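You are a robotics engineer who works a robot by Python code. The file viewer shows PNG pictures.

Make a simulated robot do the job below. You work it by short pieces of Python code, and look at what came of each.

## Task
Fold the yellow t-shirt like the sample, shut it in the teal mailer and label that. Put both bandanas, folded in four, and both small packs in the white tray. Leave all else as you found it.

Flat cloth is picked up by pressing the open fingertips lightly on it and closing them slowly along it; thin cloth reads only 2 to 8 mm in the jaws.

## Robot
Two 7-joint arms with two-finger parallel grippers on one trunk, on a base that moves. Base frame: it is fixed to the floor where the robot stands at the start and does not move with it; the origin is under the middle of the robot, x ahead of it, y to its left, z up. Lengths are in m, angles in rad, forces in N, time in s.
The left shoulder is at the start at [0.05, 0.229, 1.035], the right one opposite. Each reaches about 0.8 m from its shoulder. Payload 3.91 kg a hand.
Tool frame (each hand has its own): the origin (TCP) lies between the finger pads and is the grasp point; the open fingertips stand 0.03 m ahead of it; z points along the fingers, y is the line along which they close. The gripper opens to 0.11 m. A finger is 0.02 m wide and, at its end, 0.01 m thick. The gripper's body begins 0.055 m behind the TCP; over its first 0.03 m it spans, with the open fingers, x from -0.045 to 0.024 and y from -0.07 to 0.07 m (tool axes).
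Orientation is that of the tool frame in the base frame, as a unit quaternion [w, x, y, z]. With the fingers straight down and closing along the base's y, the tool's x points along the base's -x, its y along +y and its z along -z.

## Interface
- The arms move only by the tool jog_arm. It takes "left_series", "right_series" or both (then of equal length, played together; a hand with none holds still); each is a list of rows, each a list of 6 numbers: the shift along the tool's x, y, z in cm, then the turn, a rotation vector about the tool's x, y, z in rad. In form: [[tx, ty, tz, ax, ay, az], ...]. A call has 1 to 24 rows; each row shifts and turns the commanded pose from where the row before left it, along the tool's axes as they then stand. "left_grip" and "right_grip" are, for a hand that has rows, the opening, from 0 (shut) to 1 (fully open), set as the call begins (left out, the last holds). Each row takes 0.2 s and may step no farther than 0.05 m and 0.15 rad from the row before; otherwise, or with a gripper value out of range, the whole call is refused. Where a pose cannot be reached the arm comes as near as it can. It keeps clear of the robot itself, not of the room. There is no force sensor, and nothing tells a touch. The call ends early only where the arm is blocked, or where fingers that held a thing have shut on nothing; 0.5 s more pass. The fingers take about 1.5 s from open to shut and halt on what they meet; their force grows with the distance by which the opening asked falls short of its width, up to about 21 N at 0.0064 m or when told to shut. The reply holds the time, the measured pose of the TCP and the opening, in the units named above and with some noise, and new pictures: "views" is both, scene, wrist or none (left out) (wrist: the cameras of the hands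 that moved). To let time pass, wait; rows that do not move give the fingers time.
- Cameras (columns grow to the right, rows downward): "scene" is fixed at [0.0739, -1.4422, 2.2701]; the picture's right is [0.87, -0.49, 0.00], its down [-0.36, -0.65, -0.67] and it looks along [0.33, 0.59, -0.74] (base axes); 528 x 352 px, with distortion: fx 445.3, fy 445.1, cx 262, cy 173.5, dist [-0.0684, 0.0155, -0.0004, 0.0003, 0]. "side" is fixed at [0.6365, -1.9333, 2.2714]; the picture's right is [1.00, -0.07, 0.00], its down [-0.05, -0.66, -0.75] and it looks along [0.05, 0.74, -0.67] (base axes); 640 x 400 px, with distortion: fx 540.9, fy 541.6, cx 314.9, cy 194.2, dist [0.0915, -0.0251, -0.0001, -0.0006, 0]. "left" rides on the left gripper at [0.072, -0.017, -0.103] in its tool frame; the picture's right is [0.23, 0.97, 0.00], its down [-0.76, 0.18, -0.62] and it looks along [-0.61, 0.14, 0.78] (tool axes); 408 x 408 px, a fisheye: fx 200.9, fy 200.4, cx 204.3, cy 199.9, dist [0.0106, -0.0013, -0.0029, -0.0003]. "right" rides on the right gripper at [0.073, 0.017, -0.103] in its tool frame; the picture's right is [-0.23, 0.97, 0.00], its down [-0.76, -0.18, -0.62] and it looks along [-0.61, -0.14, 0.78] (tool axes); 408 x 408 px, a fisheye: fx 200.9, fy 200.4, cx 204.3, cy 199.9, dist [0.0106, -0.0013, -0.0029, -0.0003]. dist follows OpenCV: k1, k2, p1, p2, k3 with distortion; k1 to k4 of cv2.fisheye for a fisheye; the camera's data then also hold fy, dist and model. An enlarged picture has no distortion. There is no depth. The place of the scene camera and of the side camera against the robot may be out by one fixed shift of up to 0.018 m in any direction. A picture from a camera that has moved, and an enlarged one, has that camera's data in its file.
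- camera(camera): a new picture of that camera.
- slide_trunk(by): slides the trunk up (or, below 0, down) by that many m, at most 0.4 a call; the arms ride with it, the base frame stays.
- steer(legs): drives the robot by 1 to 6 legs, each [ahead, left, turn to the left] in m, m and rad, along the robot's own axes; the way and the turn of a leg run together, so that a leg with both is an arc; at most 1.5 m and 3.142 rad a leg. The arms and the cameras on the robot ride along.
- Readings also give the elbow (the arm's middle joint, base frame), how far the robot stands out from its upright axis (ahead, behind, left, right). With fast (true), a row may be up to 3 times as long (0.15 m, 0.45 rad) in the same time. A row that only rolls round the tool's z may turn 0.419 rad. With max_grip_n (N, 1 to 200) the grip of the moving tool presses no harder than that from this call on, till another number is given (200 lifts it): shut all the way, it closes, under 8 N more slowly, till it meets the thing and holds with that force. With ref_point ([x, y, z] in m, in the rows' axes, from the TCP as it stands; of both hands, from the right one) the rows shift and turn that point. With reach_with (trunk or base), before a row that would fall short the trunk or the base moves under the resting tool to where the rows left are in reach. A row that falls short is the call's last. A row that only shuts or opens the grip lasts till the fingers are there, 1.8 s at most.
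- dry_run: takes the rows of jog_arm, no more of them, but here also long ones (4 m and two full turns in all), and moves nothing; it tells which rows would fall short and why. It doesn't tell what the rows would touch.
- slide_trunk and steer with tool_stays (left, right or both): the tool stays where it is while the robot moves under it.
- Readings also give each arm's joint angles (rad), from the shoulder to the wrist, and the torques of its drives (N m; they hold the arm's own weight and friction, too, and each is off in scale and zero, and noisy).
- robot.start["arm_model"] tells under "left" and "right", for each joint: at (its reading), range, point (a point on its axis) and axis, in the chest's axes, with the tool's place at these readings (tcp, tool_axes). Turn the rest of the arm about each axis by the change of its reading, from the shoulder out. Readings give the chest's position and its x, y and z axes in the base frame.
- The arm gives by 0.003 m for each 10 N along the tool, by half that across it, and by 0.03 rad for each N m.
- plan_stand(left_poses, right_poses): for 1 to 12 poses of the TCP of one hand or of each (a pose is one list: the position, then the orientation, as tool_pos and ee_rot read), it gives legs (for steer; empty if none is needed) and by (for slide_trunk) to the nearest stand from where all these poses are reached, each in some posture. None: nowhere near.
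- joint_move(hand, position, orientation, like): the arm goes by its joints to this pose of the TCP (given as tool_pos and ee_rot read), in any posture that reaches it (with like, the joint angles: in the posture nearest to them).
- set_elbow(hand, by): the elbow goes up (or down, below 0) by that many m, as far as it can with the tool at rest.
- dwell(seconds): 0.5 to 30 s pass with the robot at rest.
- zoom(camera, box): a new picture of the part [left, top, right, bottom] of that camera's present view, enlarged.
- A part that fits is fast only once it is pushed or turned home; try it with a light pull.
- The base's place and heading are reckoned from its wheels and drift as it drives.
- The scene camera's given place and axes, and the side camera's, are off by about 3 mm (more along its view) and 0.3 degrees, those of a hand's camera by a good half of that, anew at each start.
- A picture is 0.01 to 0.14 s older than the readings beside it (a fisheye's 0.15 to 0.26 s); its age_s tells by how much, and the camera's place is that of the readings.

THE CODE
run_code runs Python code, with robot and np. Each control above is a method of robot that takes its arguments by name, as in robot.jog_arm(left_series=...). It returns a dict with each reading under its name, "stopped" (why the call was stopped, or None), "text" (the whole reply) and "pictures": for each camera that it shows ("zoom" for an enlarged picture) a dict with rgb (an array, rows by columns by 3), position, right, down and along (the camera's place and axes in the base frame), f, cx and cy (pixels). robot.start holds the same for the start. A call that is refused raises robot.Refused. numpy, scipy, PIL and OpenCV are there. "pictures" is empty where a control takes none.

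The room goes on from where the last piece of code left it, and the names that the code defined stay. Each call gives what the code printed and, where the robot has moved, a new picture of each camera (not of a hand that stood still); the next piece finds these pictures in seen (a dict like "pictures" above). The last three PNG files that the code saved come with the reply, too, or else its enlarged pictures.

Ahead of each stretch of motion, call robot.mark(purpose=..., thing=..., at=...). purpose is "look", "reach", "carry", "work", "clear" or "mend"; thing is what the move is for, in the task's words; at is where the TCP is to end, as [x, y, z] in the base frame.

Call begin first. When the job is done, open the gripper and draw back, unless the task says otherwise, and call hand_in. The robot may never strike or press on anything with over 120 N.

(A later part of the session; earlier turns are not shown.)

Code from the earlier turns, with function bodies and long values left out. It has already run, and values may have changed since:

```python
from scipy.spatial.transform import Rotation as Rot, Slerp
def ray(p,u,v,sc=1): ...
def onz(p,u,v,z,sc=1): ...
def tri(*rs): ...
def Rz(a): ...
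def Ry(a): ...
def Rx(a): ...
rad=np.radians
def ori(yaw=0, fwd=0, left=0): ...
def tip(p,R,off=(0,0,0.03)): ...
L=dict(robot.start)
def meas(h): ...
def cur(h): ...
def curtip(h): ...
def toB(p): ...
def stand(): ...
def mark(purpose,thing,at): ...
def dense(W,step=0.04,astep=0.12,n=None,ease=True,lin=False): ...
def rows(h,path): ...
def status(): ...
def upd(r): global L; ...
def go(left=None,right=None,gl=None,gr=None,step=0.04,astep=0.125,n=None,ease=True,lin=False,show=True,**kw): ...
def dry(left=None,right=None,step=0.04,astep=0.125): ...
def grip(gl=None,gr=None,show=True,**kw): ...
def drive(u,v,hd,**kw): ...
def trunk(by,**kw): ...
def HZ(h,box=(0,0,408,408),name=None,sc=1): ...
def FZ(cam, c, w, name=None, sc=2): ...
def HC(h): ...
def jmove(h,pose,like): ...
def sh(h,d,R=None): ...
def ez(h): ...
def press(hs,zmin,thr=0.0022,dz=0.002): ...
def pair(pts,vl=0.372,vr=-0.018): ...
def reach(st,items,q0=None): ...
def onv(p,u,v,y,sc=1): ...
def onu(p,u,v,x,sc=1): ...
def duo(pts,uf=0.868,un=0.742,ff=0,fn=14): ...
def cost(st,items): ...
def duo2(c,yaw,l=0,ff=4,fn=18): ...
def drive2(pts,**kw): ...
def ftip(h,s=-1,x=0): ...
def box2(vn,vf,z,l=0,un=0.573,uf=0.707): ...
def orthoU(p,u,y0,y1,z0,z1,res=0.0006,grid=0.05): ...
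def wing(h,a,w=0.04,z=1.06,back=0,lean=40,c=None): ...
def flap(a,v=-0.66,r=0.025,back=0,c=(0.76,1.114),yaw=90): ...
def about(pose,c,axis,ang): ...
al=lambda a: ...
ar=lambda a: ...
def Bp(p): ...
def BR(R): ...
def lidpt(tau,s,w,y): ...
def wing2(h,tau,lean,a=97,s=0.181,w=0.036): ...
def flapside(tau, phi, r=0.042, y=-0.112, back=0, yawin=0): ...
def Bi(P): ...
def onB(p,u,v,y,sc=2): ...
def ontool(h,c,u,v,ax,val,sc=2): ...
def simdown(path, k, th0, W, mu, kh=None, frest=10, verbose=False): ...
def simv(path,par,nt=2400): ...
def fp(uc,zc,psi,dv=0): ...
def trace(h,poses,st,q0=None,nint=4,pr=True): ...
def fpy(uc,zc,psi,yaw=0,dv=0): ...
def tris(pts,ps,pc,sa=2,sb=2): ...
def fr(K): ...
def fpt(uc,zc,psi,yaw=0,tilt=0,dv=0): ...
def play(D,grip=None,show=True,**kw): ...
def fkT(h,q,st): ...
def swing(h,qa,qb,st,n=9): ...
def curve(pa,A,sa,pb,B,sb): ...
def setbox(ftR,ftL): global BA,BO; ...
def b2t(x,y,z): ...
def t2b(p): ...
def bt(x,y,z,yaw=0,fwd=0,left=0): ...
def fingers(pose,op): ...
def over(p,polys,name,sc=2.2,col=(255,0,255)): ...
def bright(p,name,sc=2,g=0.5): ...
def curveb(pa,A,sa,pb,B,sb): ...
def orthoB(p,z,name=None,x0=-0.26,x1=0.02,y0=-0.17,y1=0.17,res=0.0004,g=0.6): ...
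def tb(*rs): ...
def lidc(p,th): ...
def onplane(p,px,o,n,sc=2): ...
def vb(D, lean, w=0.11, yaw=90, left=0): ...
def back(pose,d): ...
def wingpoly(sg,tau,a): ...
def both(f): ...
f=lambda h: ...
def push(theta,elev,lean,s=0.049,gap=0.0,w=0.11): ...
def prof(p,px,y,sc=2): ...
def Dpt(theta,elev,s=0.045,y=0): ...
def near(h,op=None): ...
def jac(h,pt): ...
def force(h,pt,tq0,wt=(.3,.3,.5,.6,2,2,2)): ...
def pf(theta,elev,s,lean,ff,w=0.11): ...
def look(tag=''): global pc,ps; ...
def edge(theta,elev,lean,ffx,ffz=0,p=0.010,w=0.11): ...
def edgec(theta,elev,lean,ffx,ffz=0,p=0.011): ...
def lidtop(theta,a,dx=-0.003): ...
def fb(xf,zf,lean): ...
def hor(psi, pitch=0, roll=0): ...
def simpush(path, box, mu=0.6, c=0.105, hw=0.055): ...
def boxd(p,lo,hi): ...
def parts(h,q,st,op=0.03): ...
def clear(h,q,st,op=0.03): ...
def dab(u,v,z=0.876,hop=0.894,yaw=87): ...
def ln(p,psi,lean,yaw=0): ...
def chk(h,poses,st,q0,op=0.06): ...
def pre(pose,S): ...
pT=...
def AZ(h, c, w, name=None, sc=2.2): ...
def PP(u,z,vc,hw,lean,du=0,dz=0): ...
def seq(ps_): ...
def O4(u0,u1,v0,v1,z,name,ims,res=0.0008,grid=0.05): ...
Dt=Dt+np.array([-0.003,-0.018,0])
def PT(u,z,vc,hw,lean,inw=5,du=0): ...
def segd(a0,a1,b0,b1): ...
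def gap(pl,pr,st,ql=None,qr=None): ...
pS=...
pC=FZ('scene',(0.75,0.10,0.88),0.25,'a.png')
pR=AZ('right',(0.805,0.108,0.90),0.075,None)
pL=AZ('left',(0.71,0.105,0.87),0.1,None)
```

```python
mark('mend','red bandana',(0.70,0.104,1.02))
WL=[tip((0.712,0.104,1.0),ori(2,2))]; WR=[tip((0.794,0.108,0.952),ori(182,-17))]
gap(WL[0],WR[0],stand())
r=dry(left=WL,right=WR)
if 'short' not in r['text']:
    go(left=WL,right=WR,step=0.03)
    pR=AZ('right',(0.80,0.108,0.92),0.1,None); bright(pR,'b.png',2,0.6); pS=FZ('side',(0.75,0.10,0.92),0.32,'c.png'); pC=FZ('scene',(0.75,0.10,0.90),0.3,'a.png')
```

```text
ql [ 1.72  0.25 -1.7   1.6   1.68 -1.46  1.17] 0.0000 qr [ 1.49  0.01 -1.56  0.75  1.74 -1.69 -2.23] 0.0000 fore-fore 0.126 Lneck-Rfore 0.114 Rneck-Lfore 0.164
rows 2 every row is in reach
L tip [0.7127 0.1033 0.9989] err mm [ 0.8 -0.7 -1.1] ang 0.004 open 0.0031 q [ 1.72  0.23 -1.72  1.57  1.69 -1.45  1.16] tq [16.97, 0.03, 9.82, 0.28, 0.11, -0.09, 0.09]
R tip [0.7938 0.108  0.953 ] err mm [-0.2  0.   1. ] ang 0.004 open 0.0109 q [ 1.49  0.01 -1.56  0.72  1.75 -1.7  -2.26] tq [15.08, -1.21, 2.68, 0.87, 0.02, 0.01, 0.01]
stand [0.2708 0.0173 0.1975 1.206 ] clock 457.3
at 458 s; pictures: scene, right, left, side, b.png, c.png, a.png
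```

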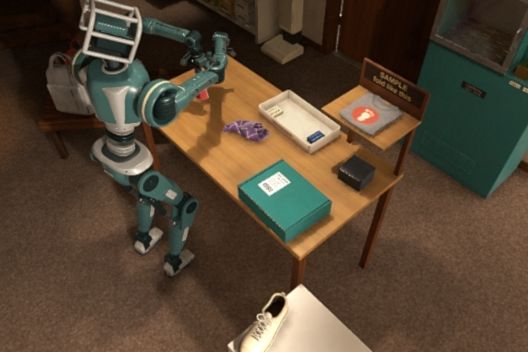

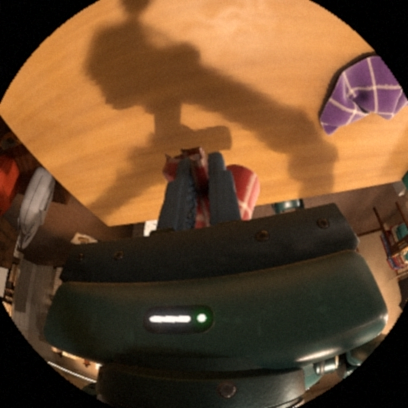

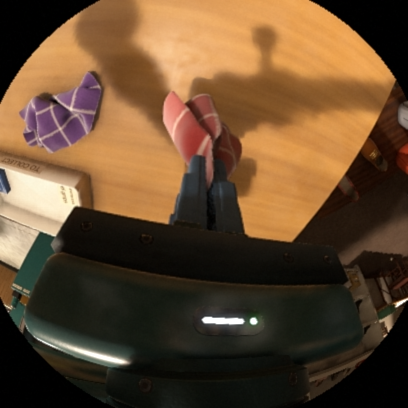

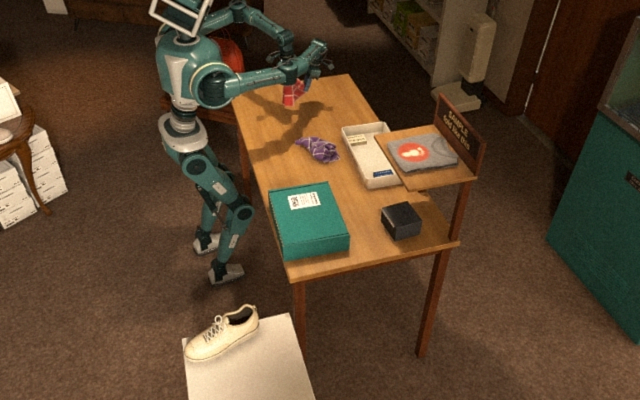

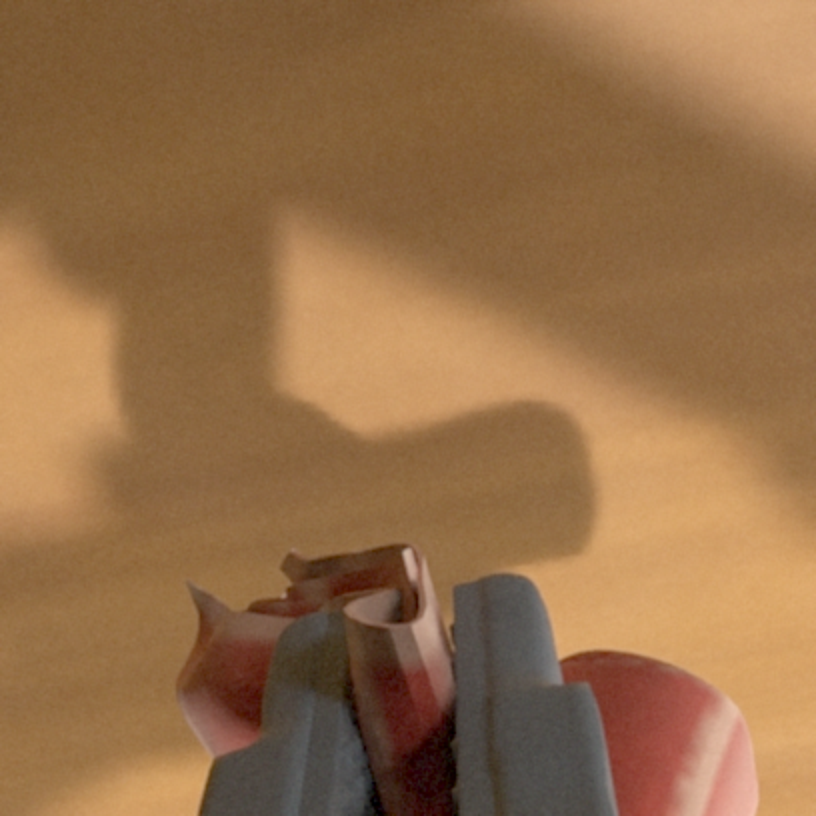

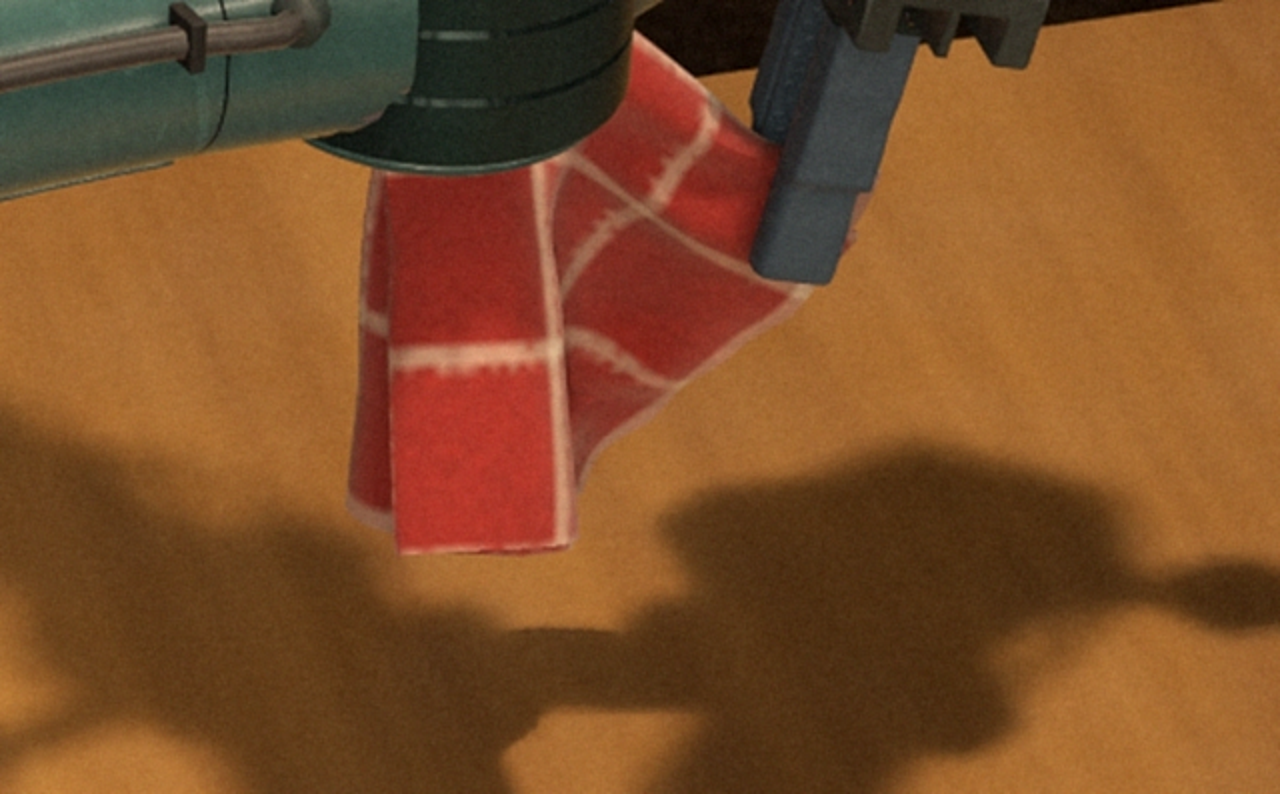

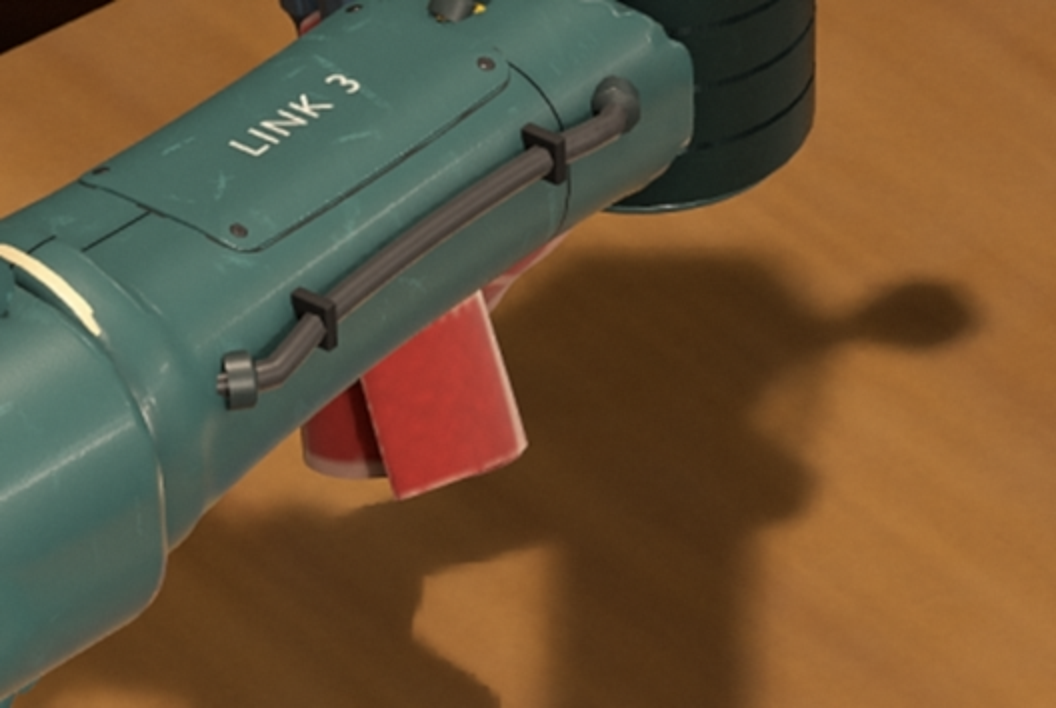

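```python
p,R=cur('right'); piv=p+R[:,2]*0.012
cands=[]
for s in (1,-1):
    Rn=Rot.from_rotvec(R[:,0]*s*rad(35)).as_matrix()@R; cands.append((piv+R[:,2]*0.006-Rn[:,2]*0.012,Rn))
pose=min(cands,key=lambda w:(w[0]-0.2*w[1][:,2])[1]); print(pose[1][:,2])
gap(cur('left'),pose,stand())
r=dry(right=[pose])
if 'short' not in r['text']:
    go(right=[pose],gr=0.024,show=False)
    pR=AZ('right',curtip('right'),0.08,None); bright(pR,'a.png',1.8,0.6)
    grip(gr=0)
    pR=AZ('right',curtip('right'),0.08,None); bright(pR,'b.png',1.8,0.6); pS=FZ('side',(0.75,0.10,0.92),0.32,'c.png')
```

```text
[-0.2586  0.5732 -0.7775]
ql [ 1.72  0.25 -1.72  1.6   1.69 -1.45  1.17] 0.0000 qr [ 1.26  0.39 -1.32  1.19  1.87 -1.26 -2.22] 0.0000 fore-fore 0.209 Lneck-Rfore 0.181 Rneck-Lfore 0.207
rows 6 every row is in reach
L tip [0.712  0.1033 0.9989] err mm [ 0.1 -0.7 -1.1] ang 0.003 open 0.0031 q [ 1.72  0.23 -1.72  1.57  1.69 -1.45  1.16] tq [15.78, 0.81, 9.47, -0.55, 0.0, -0.12, 0.01]
R tip [0.7935 0.118  0.95  ] err mm [ 0.7 -0.3  0.5] ang 0.003 open 0.0037 q [ 1.28  0.39 -1.33  1.16  1.88 -1.26 -2.24] tq [15.11, -0.93, 4.57, 2.67, 0.52, 0.24, 0.02]
stand [0.2708 0.0173 0.1975 1.206 ] clock 465.1
at 465 s; pictures: scene, right, side, a.png, b.png, c.png
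```

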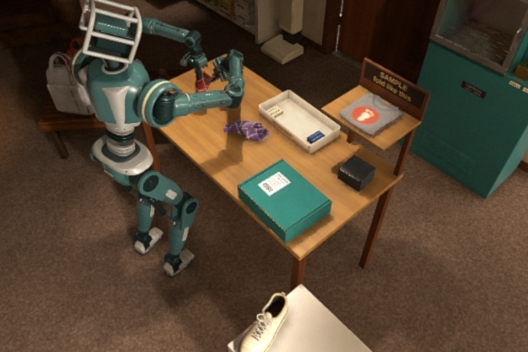

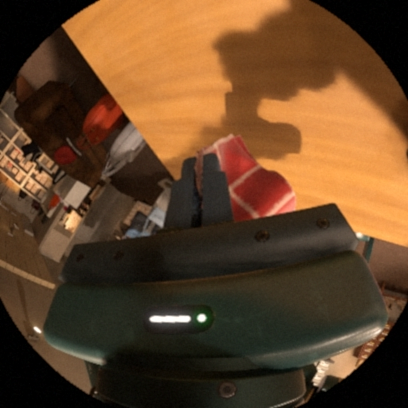

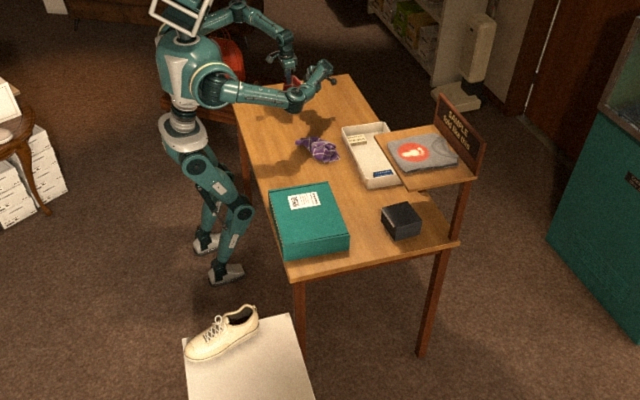

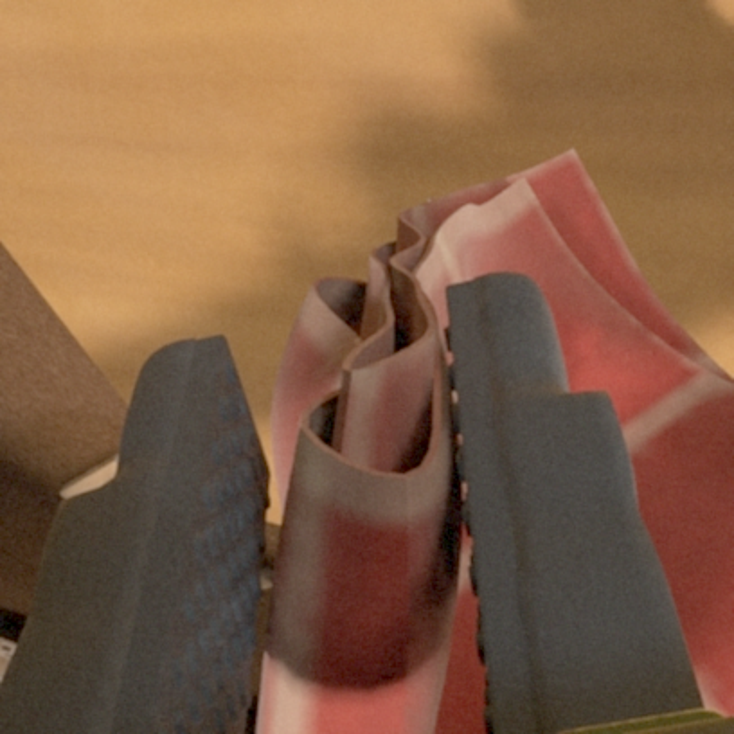

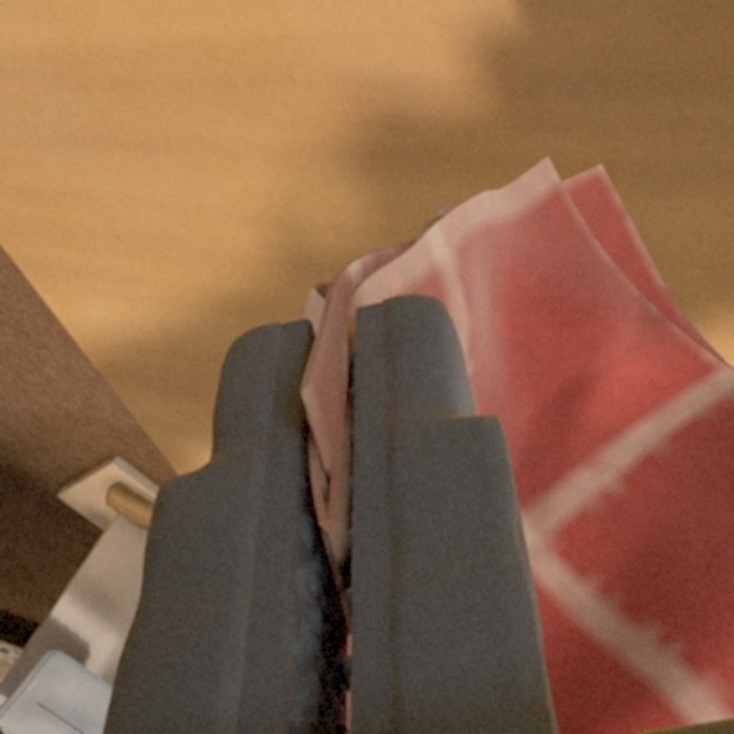

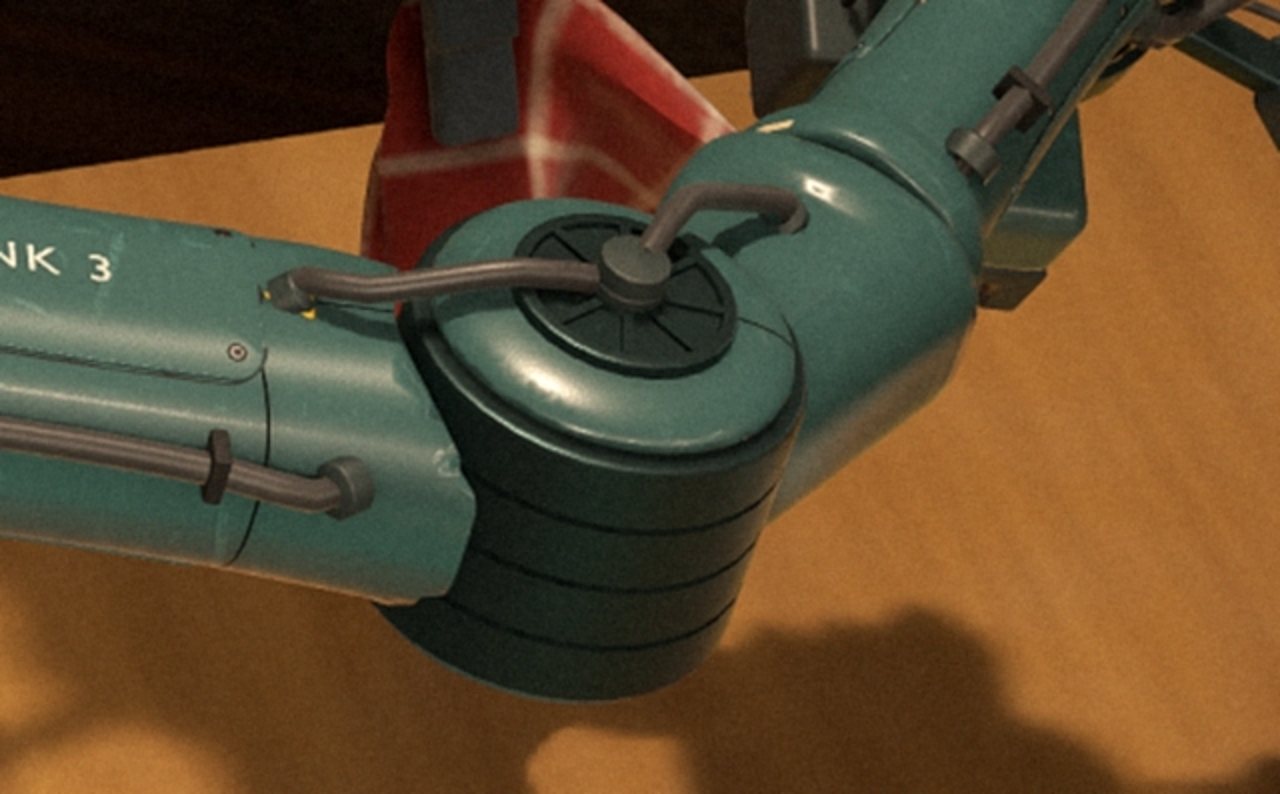

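```python
def PQ(u,z,lean,vc=-0.29,hw=0.051,il=6,ir=0,psi=0):
    o={}
    for h,s,yw,i in (('left',1,-90,il),('right',-1,90,ir)):
        R=Ry(-rad(lean))@Rx(-s*rad(i))@ori(yw); p=np.array([0,s*hw,0])+Ry(-rad(lean))@np.array([0,0,0.02])+R[:,2]*0.02
        o[h]=tip(np.array([u,vc,z])+Rz(rad(psi))@p,Rz(rad(psi))@R)
    return o
S3=(0.29,-0.29,0.0,stand()[3])
T_=PQ(0.90,1.10,38); T_={h:pre(T_[h],S3) for h in T_}
M_=PQ(0.81,1.04,25,vc=0.115,psi=52,il=4,ir=6)
W=seq([M_,T_]); 
for i in range(2): gap(W['left'][i],W['right'][i],stand())
r=dry(**W)
if 'short' not in r['text']:
    mark('carry','red bandana',(0.975,-0.341,0.84))
    go(**W,step=0.03)
    c=(curtip('left')+curtip('right'))/2-np.array([0,0,0.04])
    pC=FZ('scene',c,0.28,'a.png'); pR=AZ('right',c,0.16,None); bright(pR,'b.png',1.8,0.6); pL=AZ('left',c,0.16,None); bright(pL,'c.png',1.8,0.6)
```

```text
ql [ 1.89  0.16 -1.85  1.57  1.47 -1.5   0.51] 0.0000 qr [ 1.52  0.48 -1.38  1.43  1.5  -1.28 -1.36] 0.0000 fore-fore 0.137 Lneck-Rfore 0.136 Rneck-Lfore 0.136
ql [ 1.94  0.39 -1.86  1.58  1.31 -1.08 -0.3 ] 0.0000 qr [ 1.5   0.33 -1.26  1.54  0.88 -1.57 -0.47] 0.0001 fore-fore 0.123 Lneck-Rfore 0.122 Rneck-Lfore 0.123
rows 15 every row is in reach
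L tip [0.8595 0.1849 1.0999] err mm [ 0.1 -0.  -0.3] ang 0.004 open 0.0031 q [ 1.89  0.39 -1.8   1.56  1.27 -1.12 -0.32] tq [16.99, 0.63, 9.12, -1.22, -0.42, 0.15, 0.09]
R tip [0.8798 0.0869 1.1   ] err mm [ 0.8 -0.2 -0. ] ang 0.005 open 0.0037 q [ 1.72  0.37 -1.57  1.53  1.09 -1.38 -0.36] tq [14.42, -0.24, 5.45, 0.19, -0.45, 0.19, -0.02]
stand [0.2708 0.0173 0.1975 1.2065] clock 468.4
at 469 s; pictures: scene, right, left, side, a.png, b.png, c.png
```

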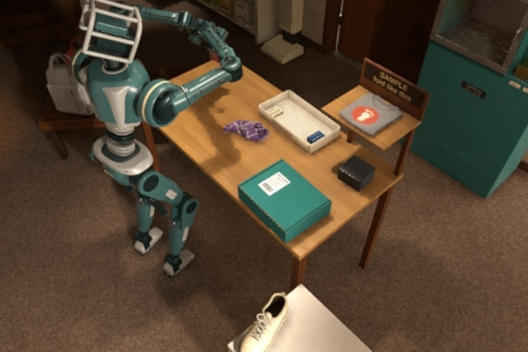

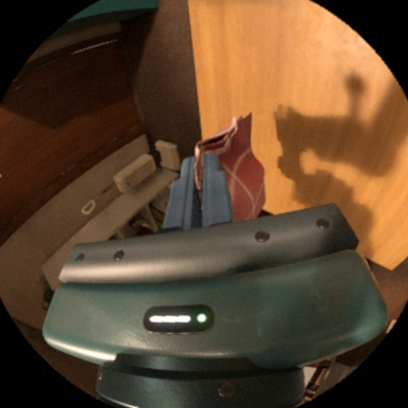

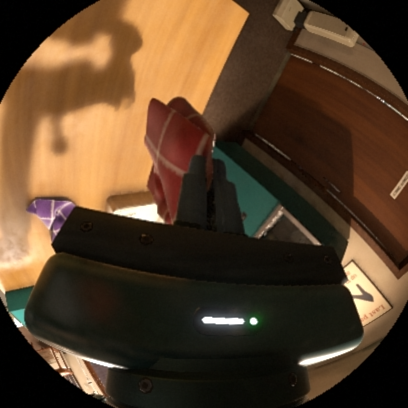

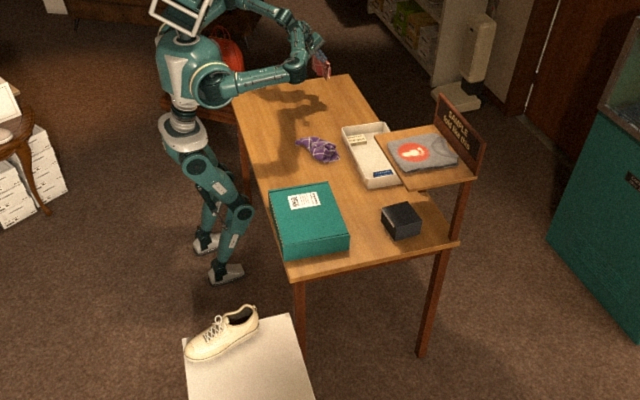

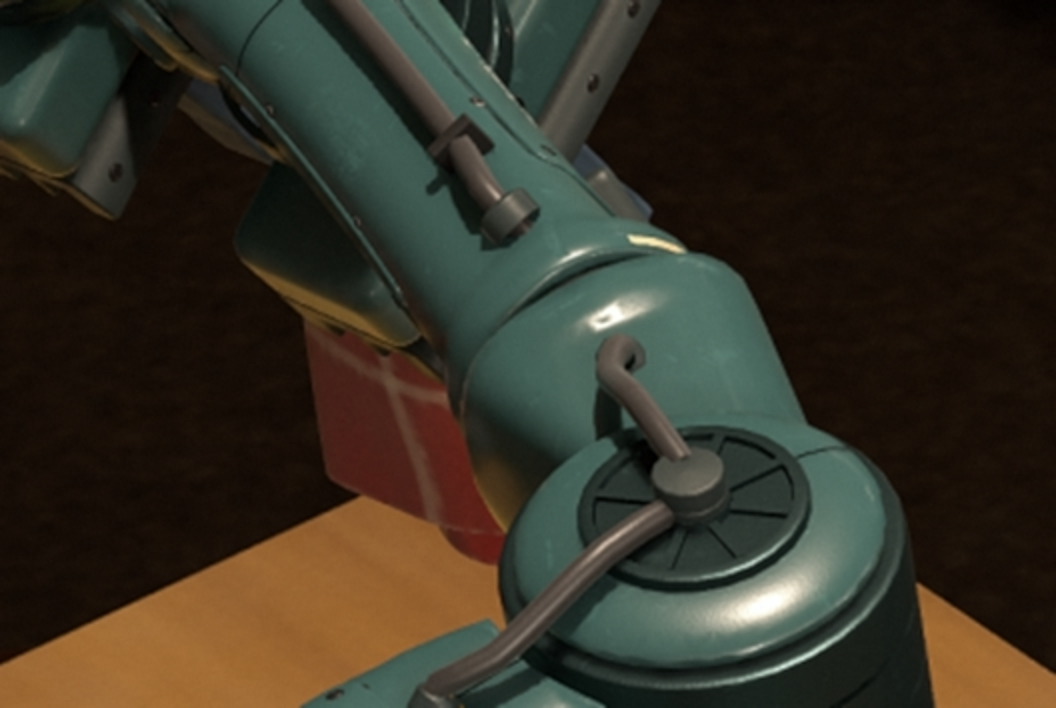

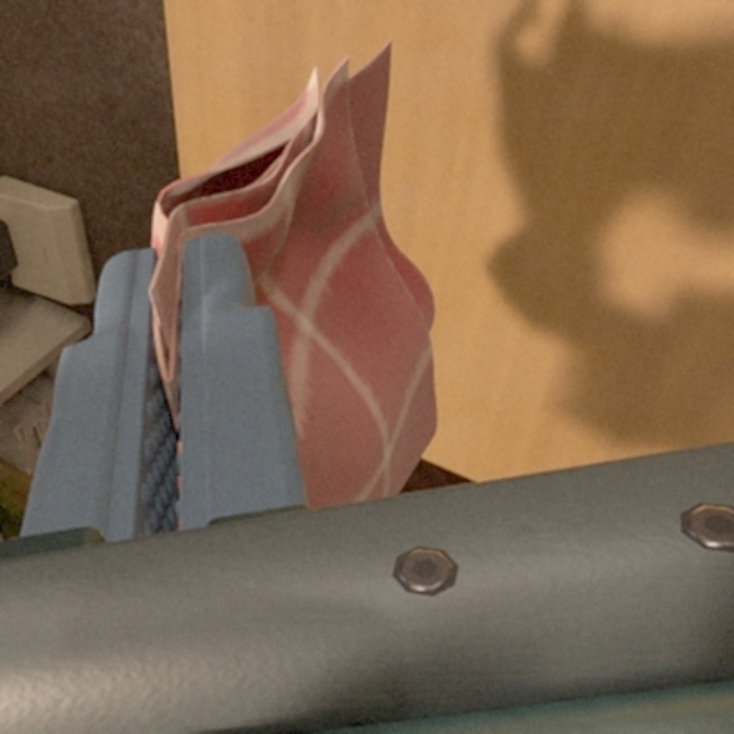

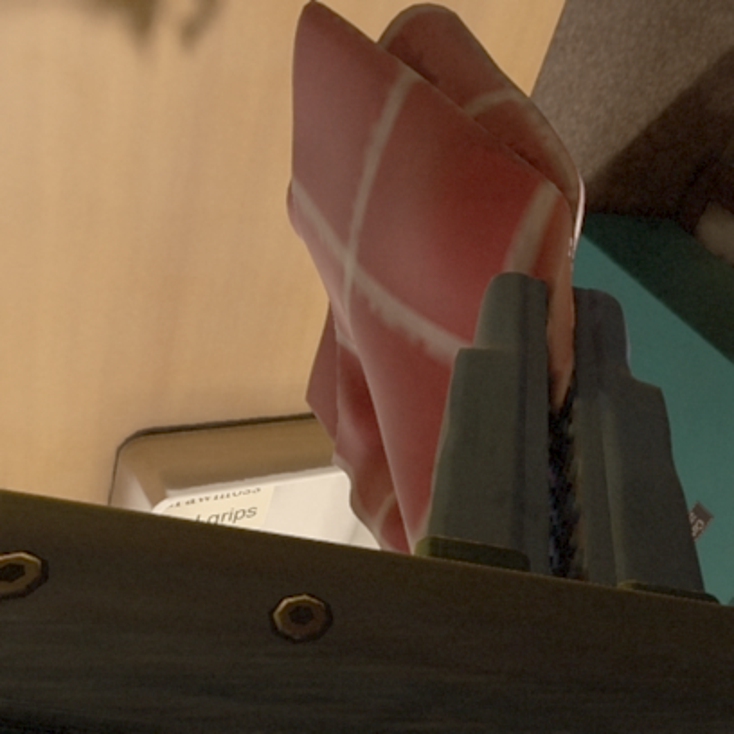

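```python
drive(*S3[:3]); trunk(-0.115); status()
pL=HZ('left',(120,0,330,210),None); pR=HZ('right',(90,0,300,210),None); pS=FZ('side',(0.93,-0.29,0.92),0.35,'b.png'); pC=FZ('scene',(0.95,-0.29,0.90),0.45,'c.png')
pL=HC('left'); pR=HC('right')
O4(0.84,1.14,-0.52,-0.06,0.826,'a.png',[pT,pC,pL,pR],res=0.0007,grid=0.02)
```

```text
L tip [ 0.9001 -0.2398  1.0998] err mm [0. 0. 0.] ang 0.000 open 0.0031 q [ 1.89  0.39 -1.8   1.56  1.27 -1.12 -0.32] tq [16.63, 0.68, 9.18, -1.91, -0.36, 0.17, 0.01]
R tip [ 0.9008 -0.3394  1.0998] err mm [0. 0. 0.] ang 0.000 open 0.0037 q [ 1.72  0.37 -1.57  1.53  1.09 -1.38 -0.37] tq [14.71, -0.9, 5.18, 0.28, -0.55, 0.19, 0.02]
stand [ 0.2841 -0.287   0.0025  1.2065] clock 472.2
L tip [ 0.9002 -0.24    0.9861] err mm [0. 0. 0.] ang 0.000 open 0.0031 q [ 1.9   0.39 -1.81  1.56  1.27 -1.12 -0.32] tq [15.9, -0.09, 9.21, -2.12, -0.46, 0.27, 0.07]
R tip [ 0.9012 -0.34    0.9858] err mm [0. 0. 0.] ang 0.000 open 0.0037 q [ 1.72  0.37 -1.57  1.53  1.1  -1.38 -0.37] tq [14.02, -1.06, 4.85, 0.55, -0.63, 0.29, 0.08]
stand [ 0.284  -0.2872  0.0025  1.0909] clock 474.4
at 475 s; pictures: scene, right, left, side, b.png, c.png, a.png
```

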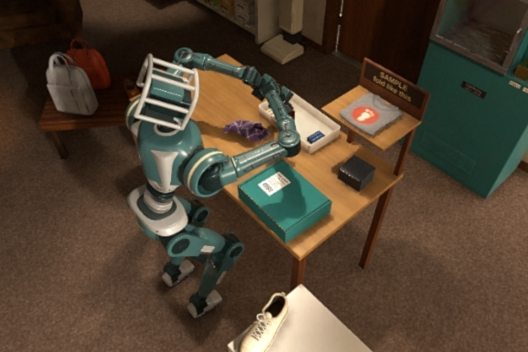

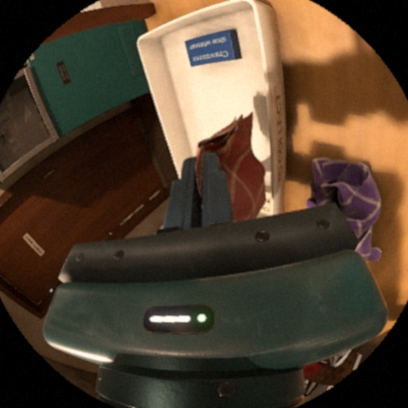

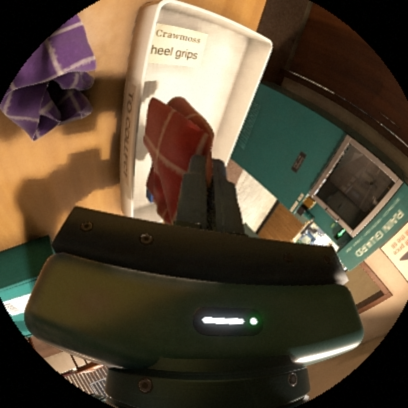

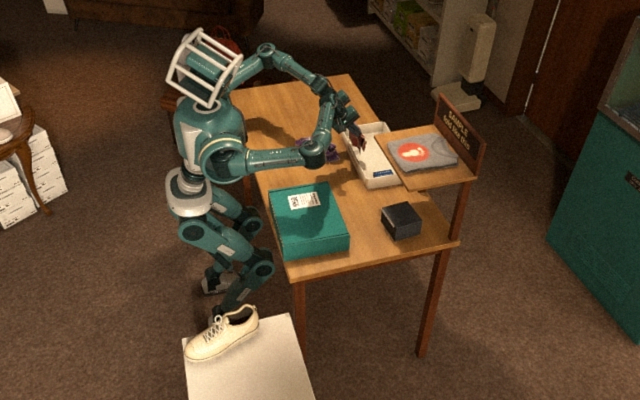

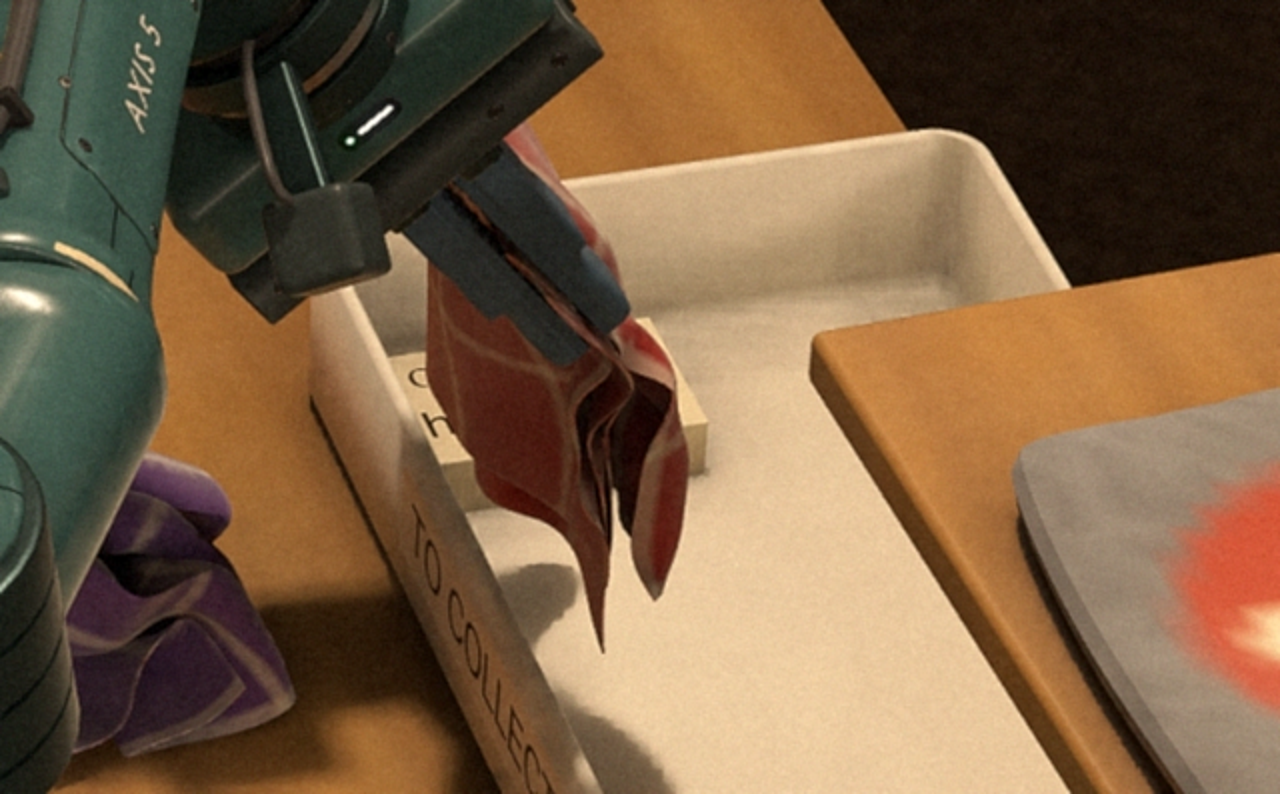

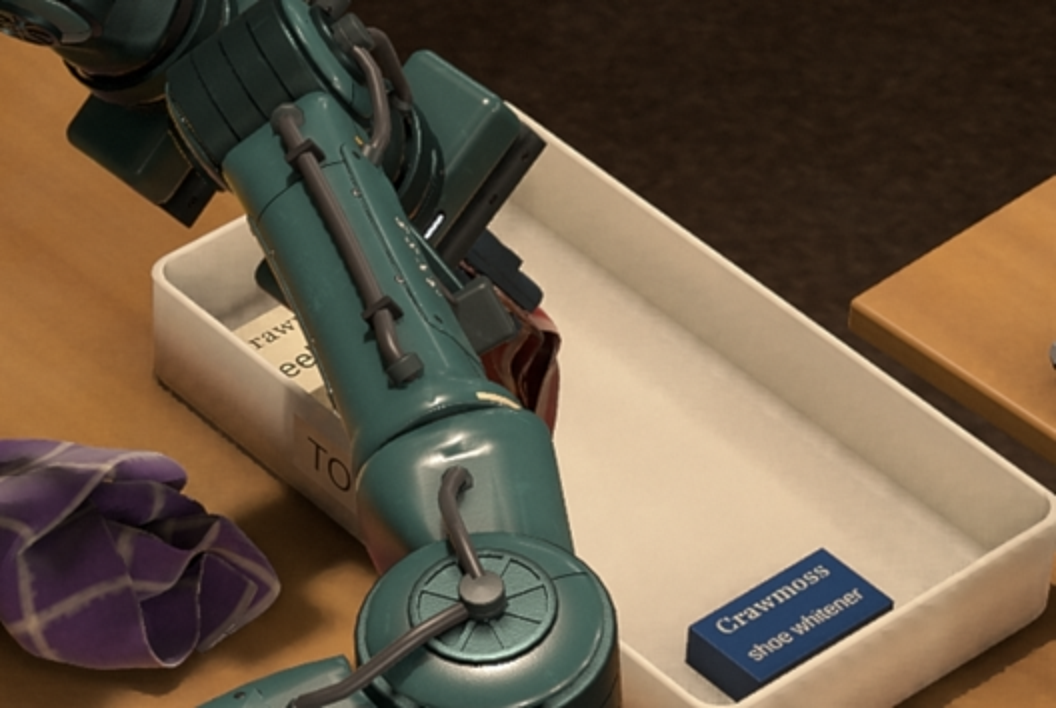

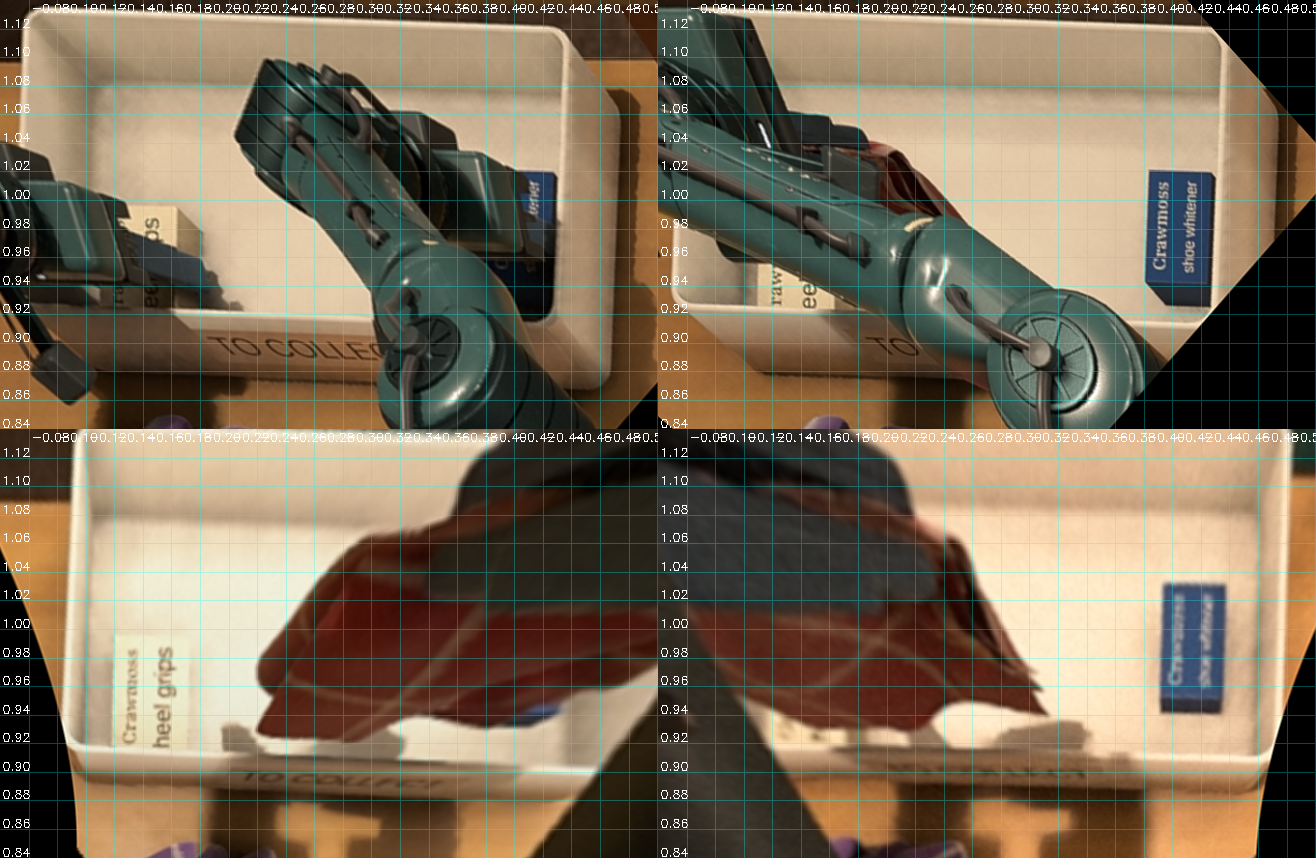

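```python
Dt=Dt+np.array([-0.004,0.0095,0]); status()
vc=-0.305
W=seq([PQ(0.99,0.975,50,vc,psi=-2),PQ(1.05,0.94,58,vc,psi=-2),PQ(1.056,0.903,58,vc,psi=-2),PQ(1.028,0.878,50,vc,psi=-2),PQ(0.992,0.842,38,vc,psi=-2),PQ(0.968,0.816,28,vc,psi=-2)])
r=dry(**W)
if 'short' not in r['text']:
    go(left=W['left'][:3],right=W['right'][:3],step=0.025,show=False)
    pR=AZ('right',(1.06,-0.33,0.85),0.2,None); bright(pR,'b.png',1.8,0.7); pL=AZ('left',(1.06,-0.27,0.85),0.2,None); bright(pL,'c.png',1.8,0.7); pC=FZ('scene',(1.05,-0.31,0.86),0.28,'a.png'); status()
```

```text
L tip [ 0.8962 -0.2305  0.9861] err mm [0. 0. 0.] ang 0.000 open 0.0031 q [ 1.9   0.39 -1.81  1.56  1.27 -1.12 -0.32] tq [15.9, -0.09, 9.21, -2.12, -0.46, 0.27, 0.07]
R tip [ 0.8972 -0.3305  0.9858] err mm [0. 0. 0.] ang 0.000 open 0.0037 q [ 1.72  0.37 -1.57  1.53  1.1  -1.38 -0.37] tq [14.02, -1.06, 4.85, 0.55, -0.63, 0.29, 0.08]
stand [ 0.28   -0.2777  0.0025  1.0909] clock 474.4
rows 11 every row is in reach
L tip [ 1.0572 -0.256   0.9017] err mm [-0.3  0.1 -1.3] ang 0.005 open 0.0031 q [ 1.56  0.06 -1.89  0.82  0.86 -0.61 -0.35] tq [20.94, 0.82, 7.26, -1.04, -0.33, 0.18, -0.06]
R tip [ 1.0541 -0.3549  0.9019] err mm [-0.1  1.  -1. ] ang 0.003 open 0.0037 q [ 1.48  0.18 -1.67  0.93  0.62 -0.84 -0.33] tq [17.45, -0.62, 3.77, 1.11, -0.51, 0.14, -0.01]
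stand [ 0.28   -0.2777  0.0025  1.0959] clock 477.1
at 477 s; pictures: scene, right, left, side, b.png, c.png, a.png
```

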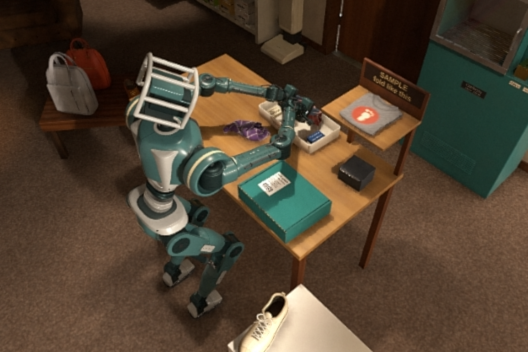

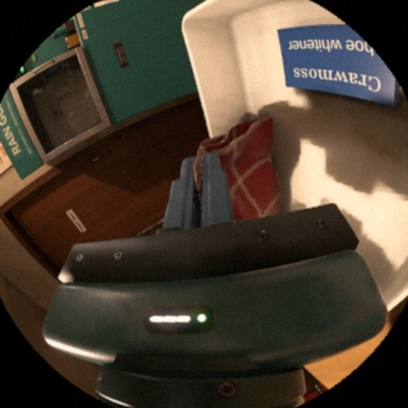

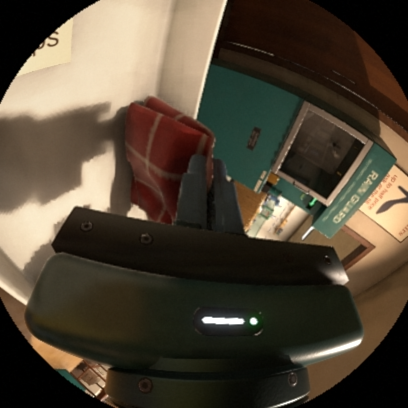

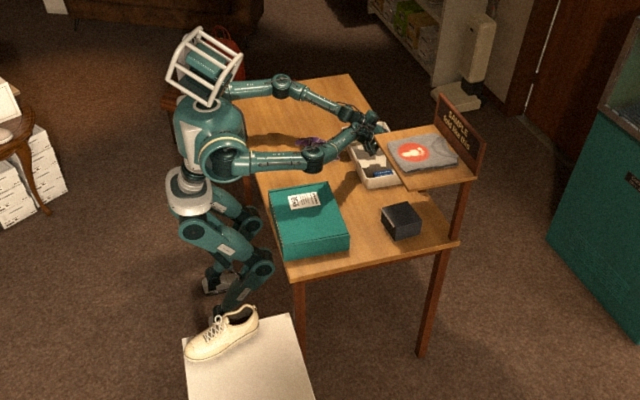

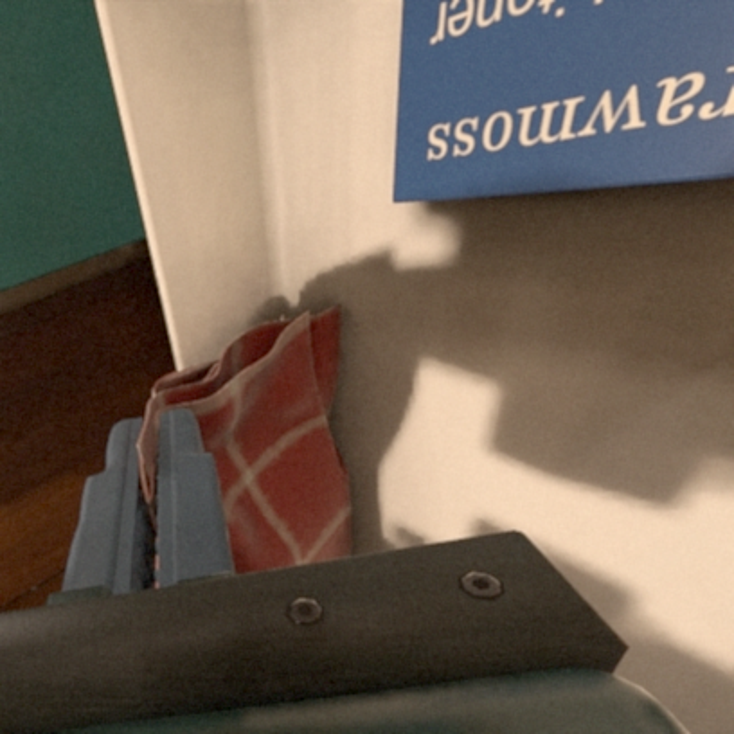

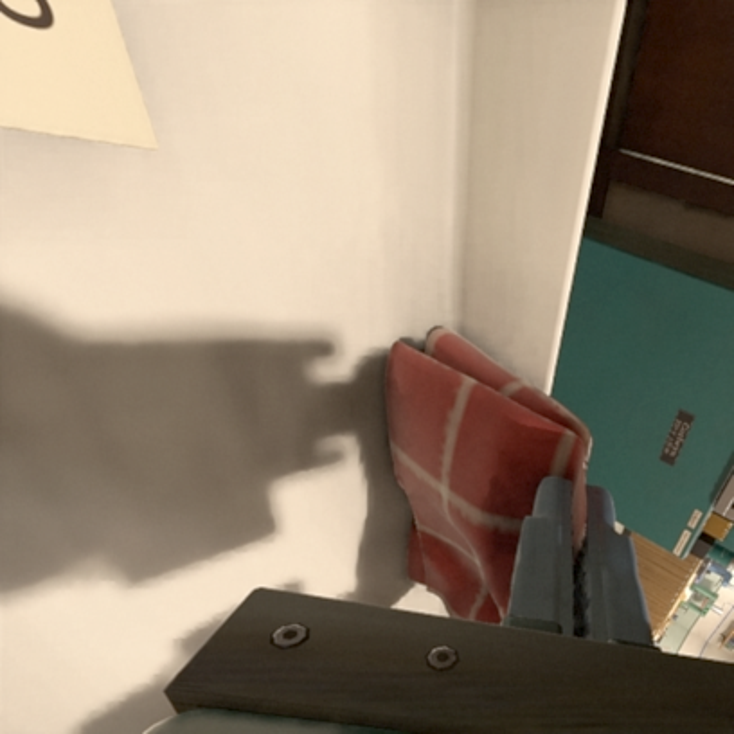

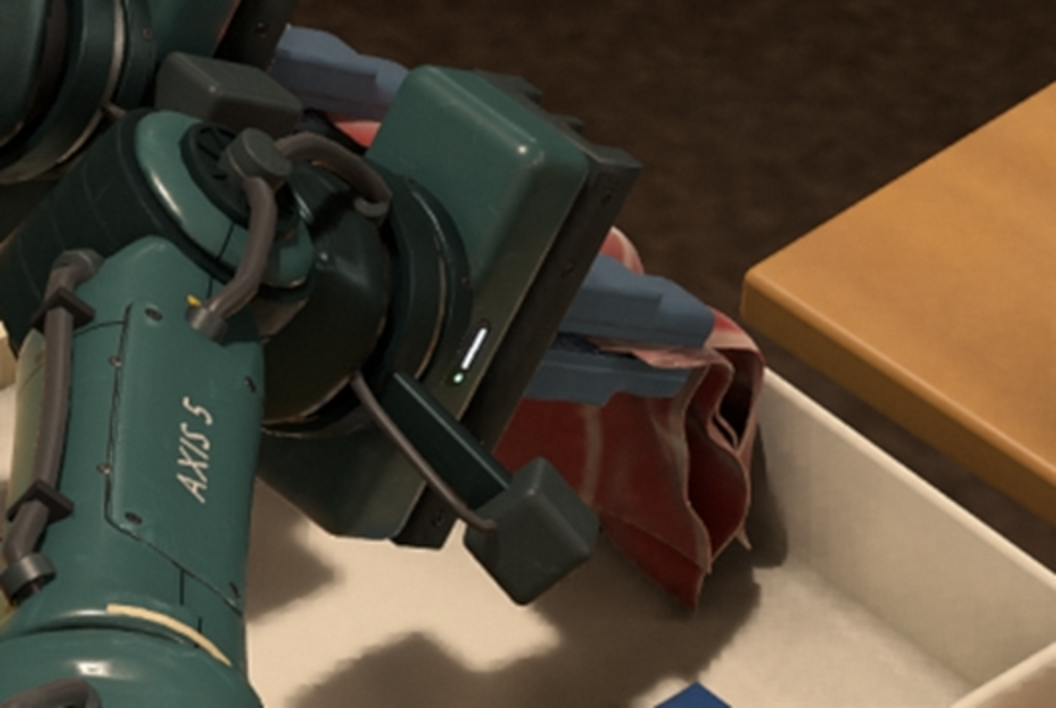

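```python
W=seq([PQ(1.028,0.888,51,vc,psi=-2),PQ(0.995,0.856,40,vc,psi=-2),PQ(0.968,0.817,29,vc,psi=-2)])
go(**W,step=0.018)
pR=AZ('right',(1.01,-0.35,0.82),0.2,None); bright(pR,'b.png',1.8,0.7); pL=AZ('left',(1.01,-0.26,0.82),0.2,None); bright(pL,'c.png',1.8,0.7); pC=FZ('scene',(1.0,-0.31,0.83),0.3,'a.png')
```

```text
L tip [ 0.9685 -0.2559  0.8162] err mm [-1.1  0.1 -0.8] ang 0.005 open 0.0031 q [ 1.5   0.09 -1.8   0.87  1.36 -0.92 -0.72] tq [18.79, 0.62, 6.89, -0.57, -0.18, 0.21, 0.03]
R tip [ 0.9657 -0.3548  0.818 ] err mm [-0.6  1.   1. ] ang 0.006 open 0.0043 q [ 1.41  0.21 -1.58  0.99  1.06 -1.12 -0.62] tq [14.48, -1.22, 3.06, 1.91, 0.07, 0.03, 0.03]
stand [ 0.28   -0.2777  0.0025  1.0982] clock 479.4
at 479 s; pictures: scene, right, left, side, b.png, c.png, a.png
```

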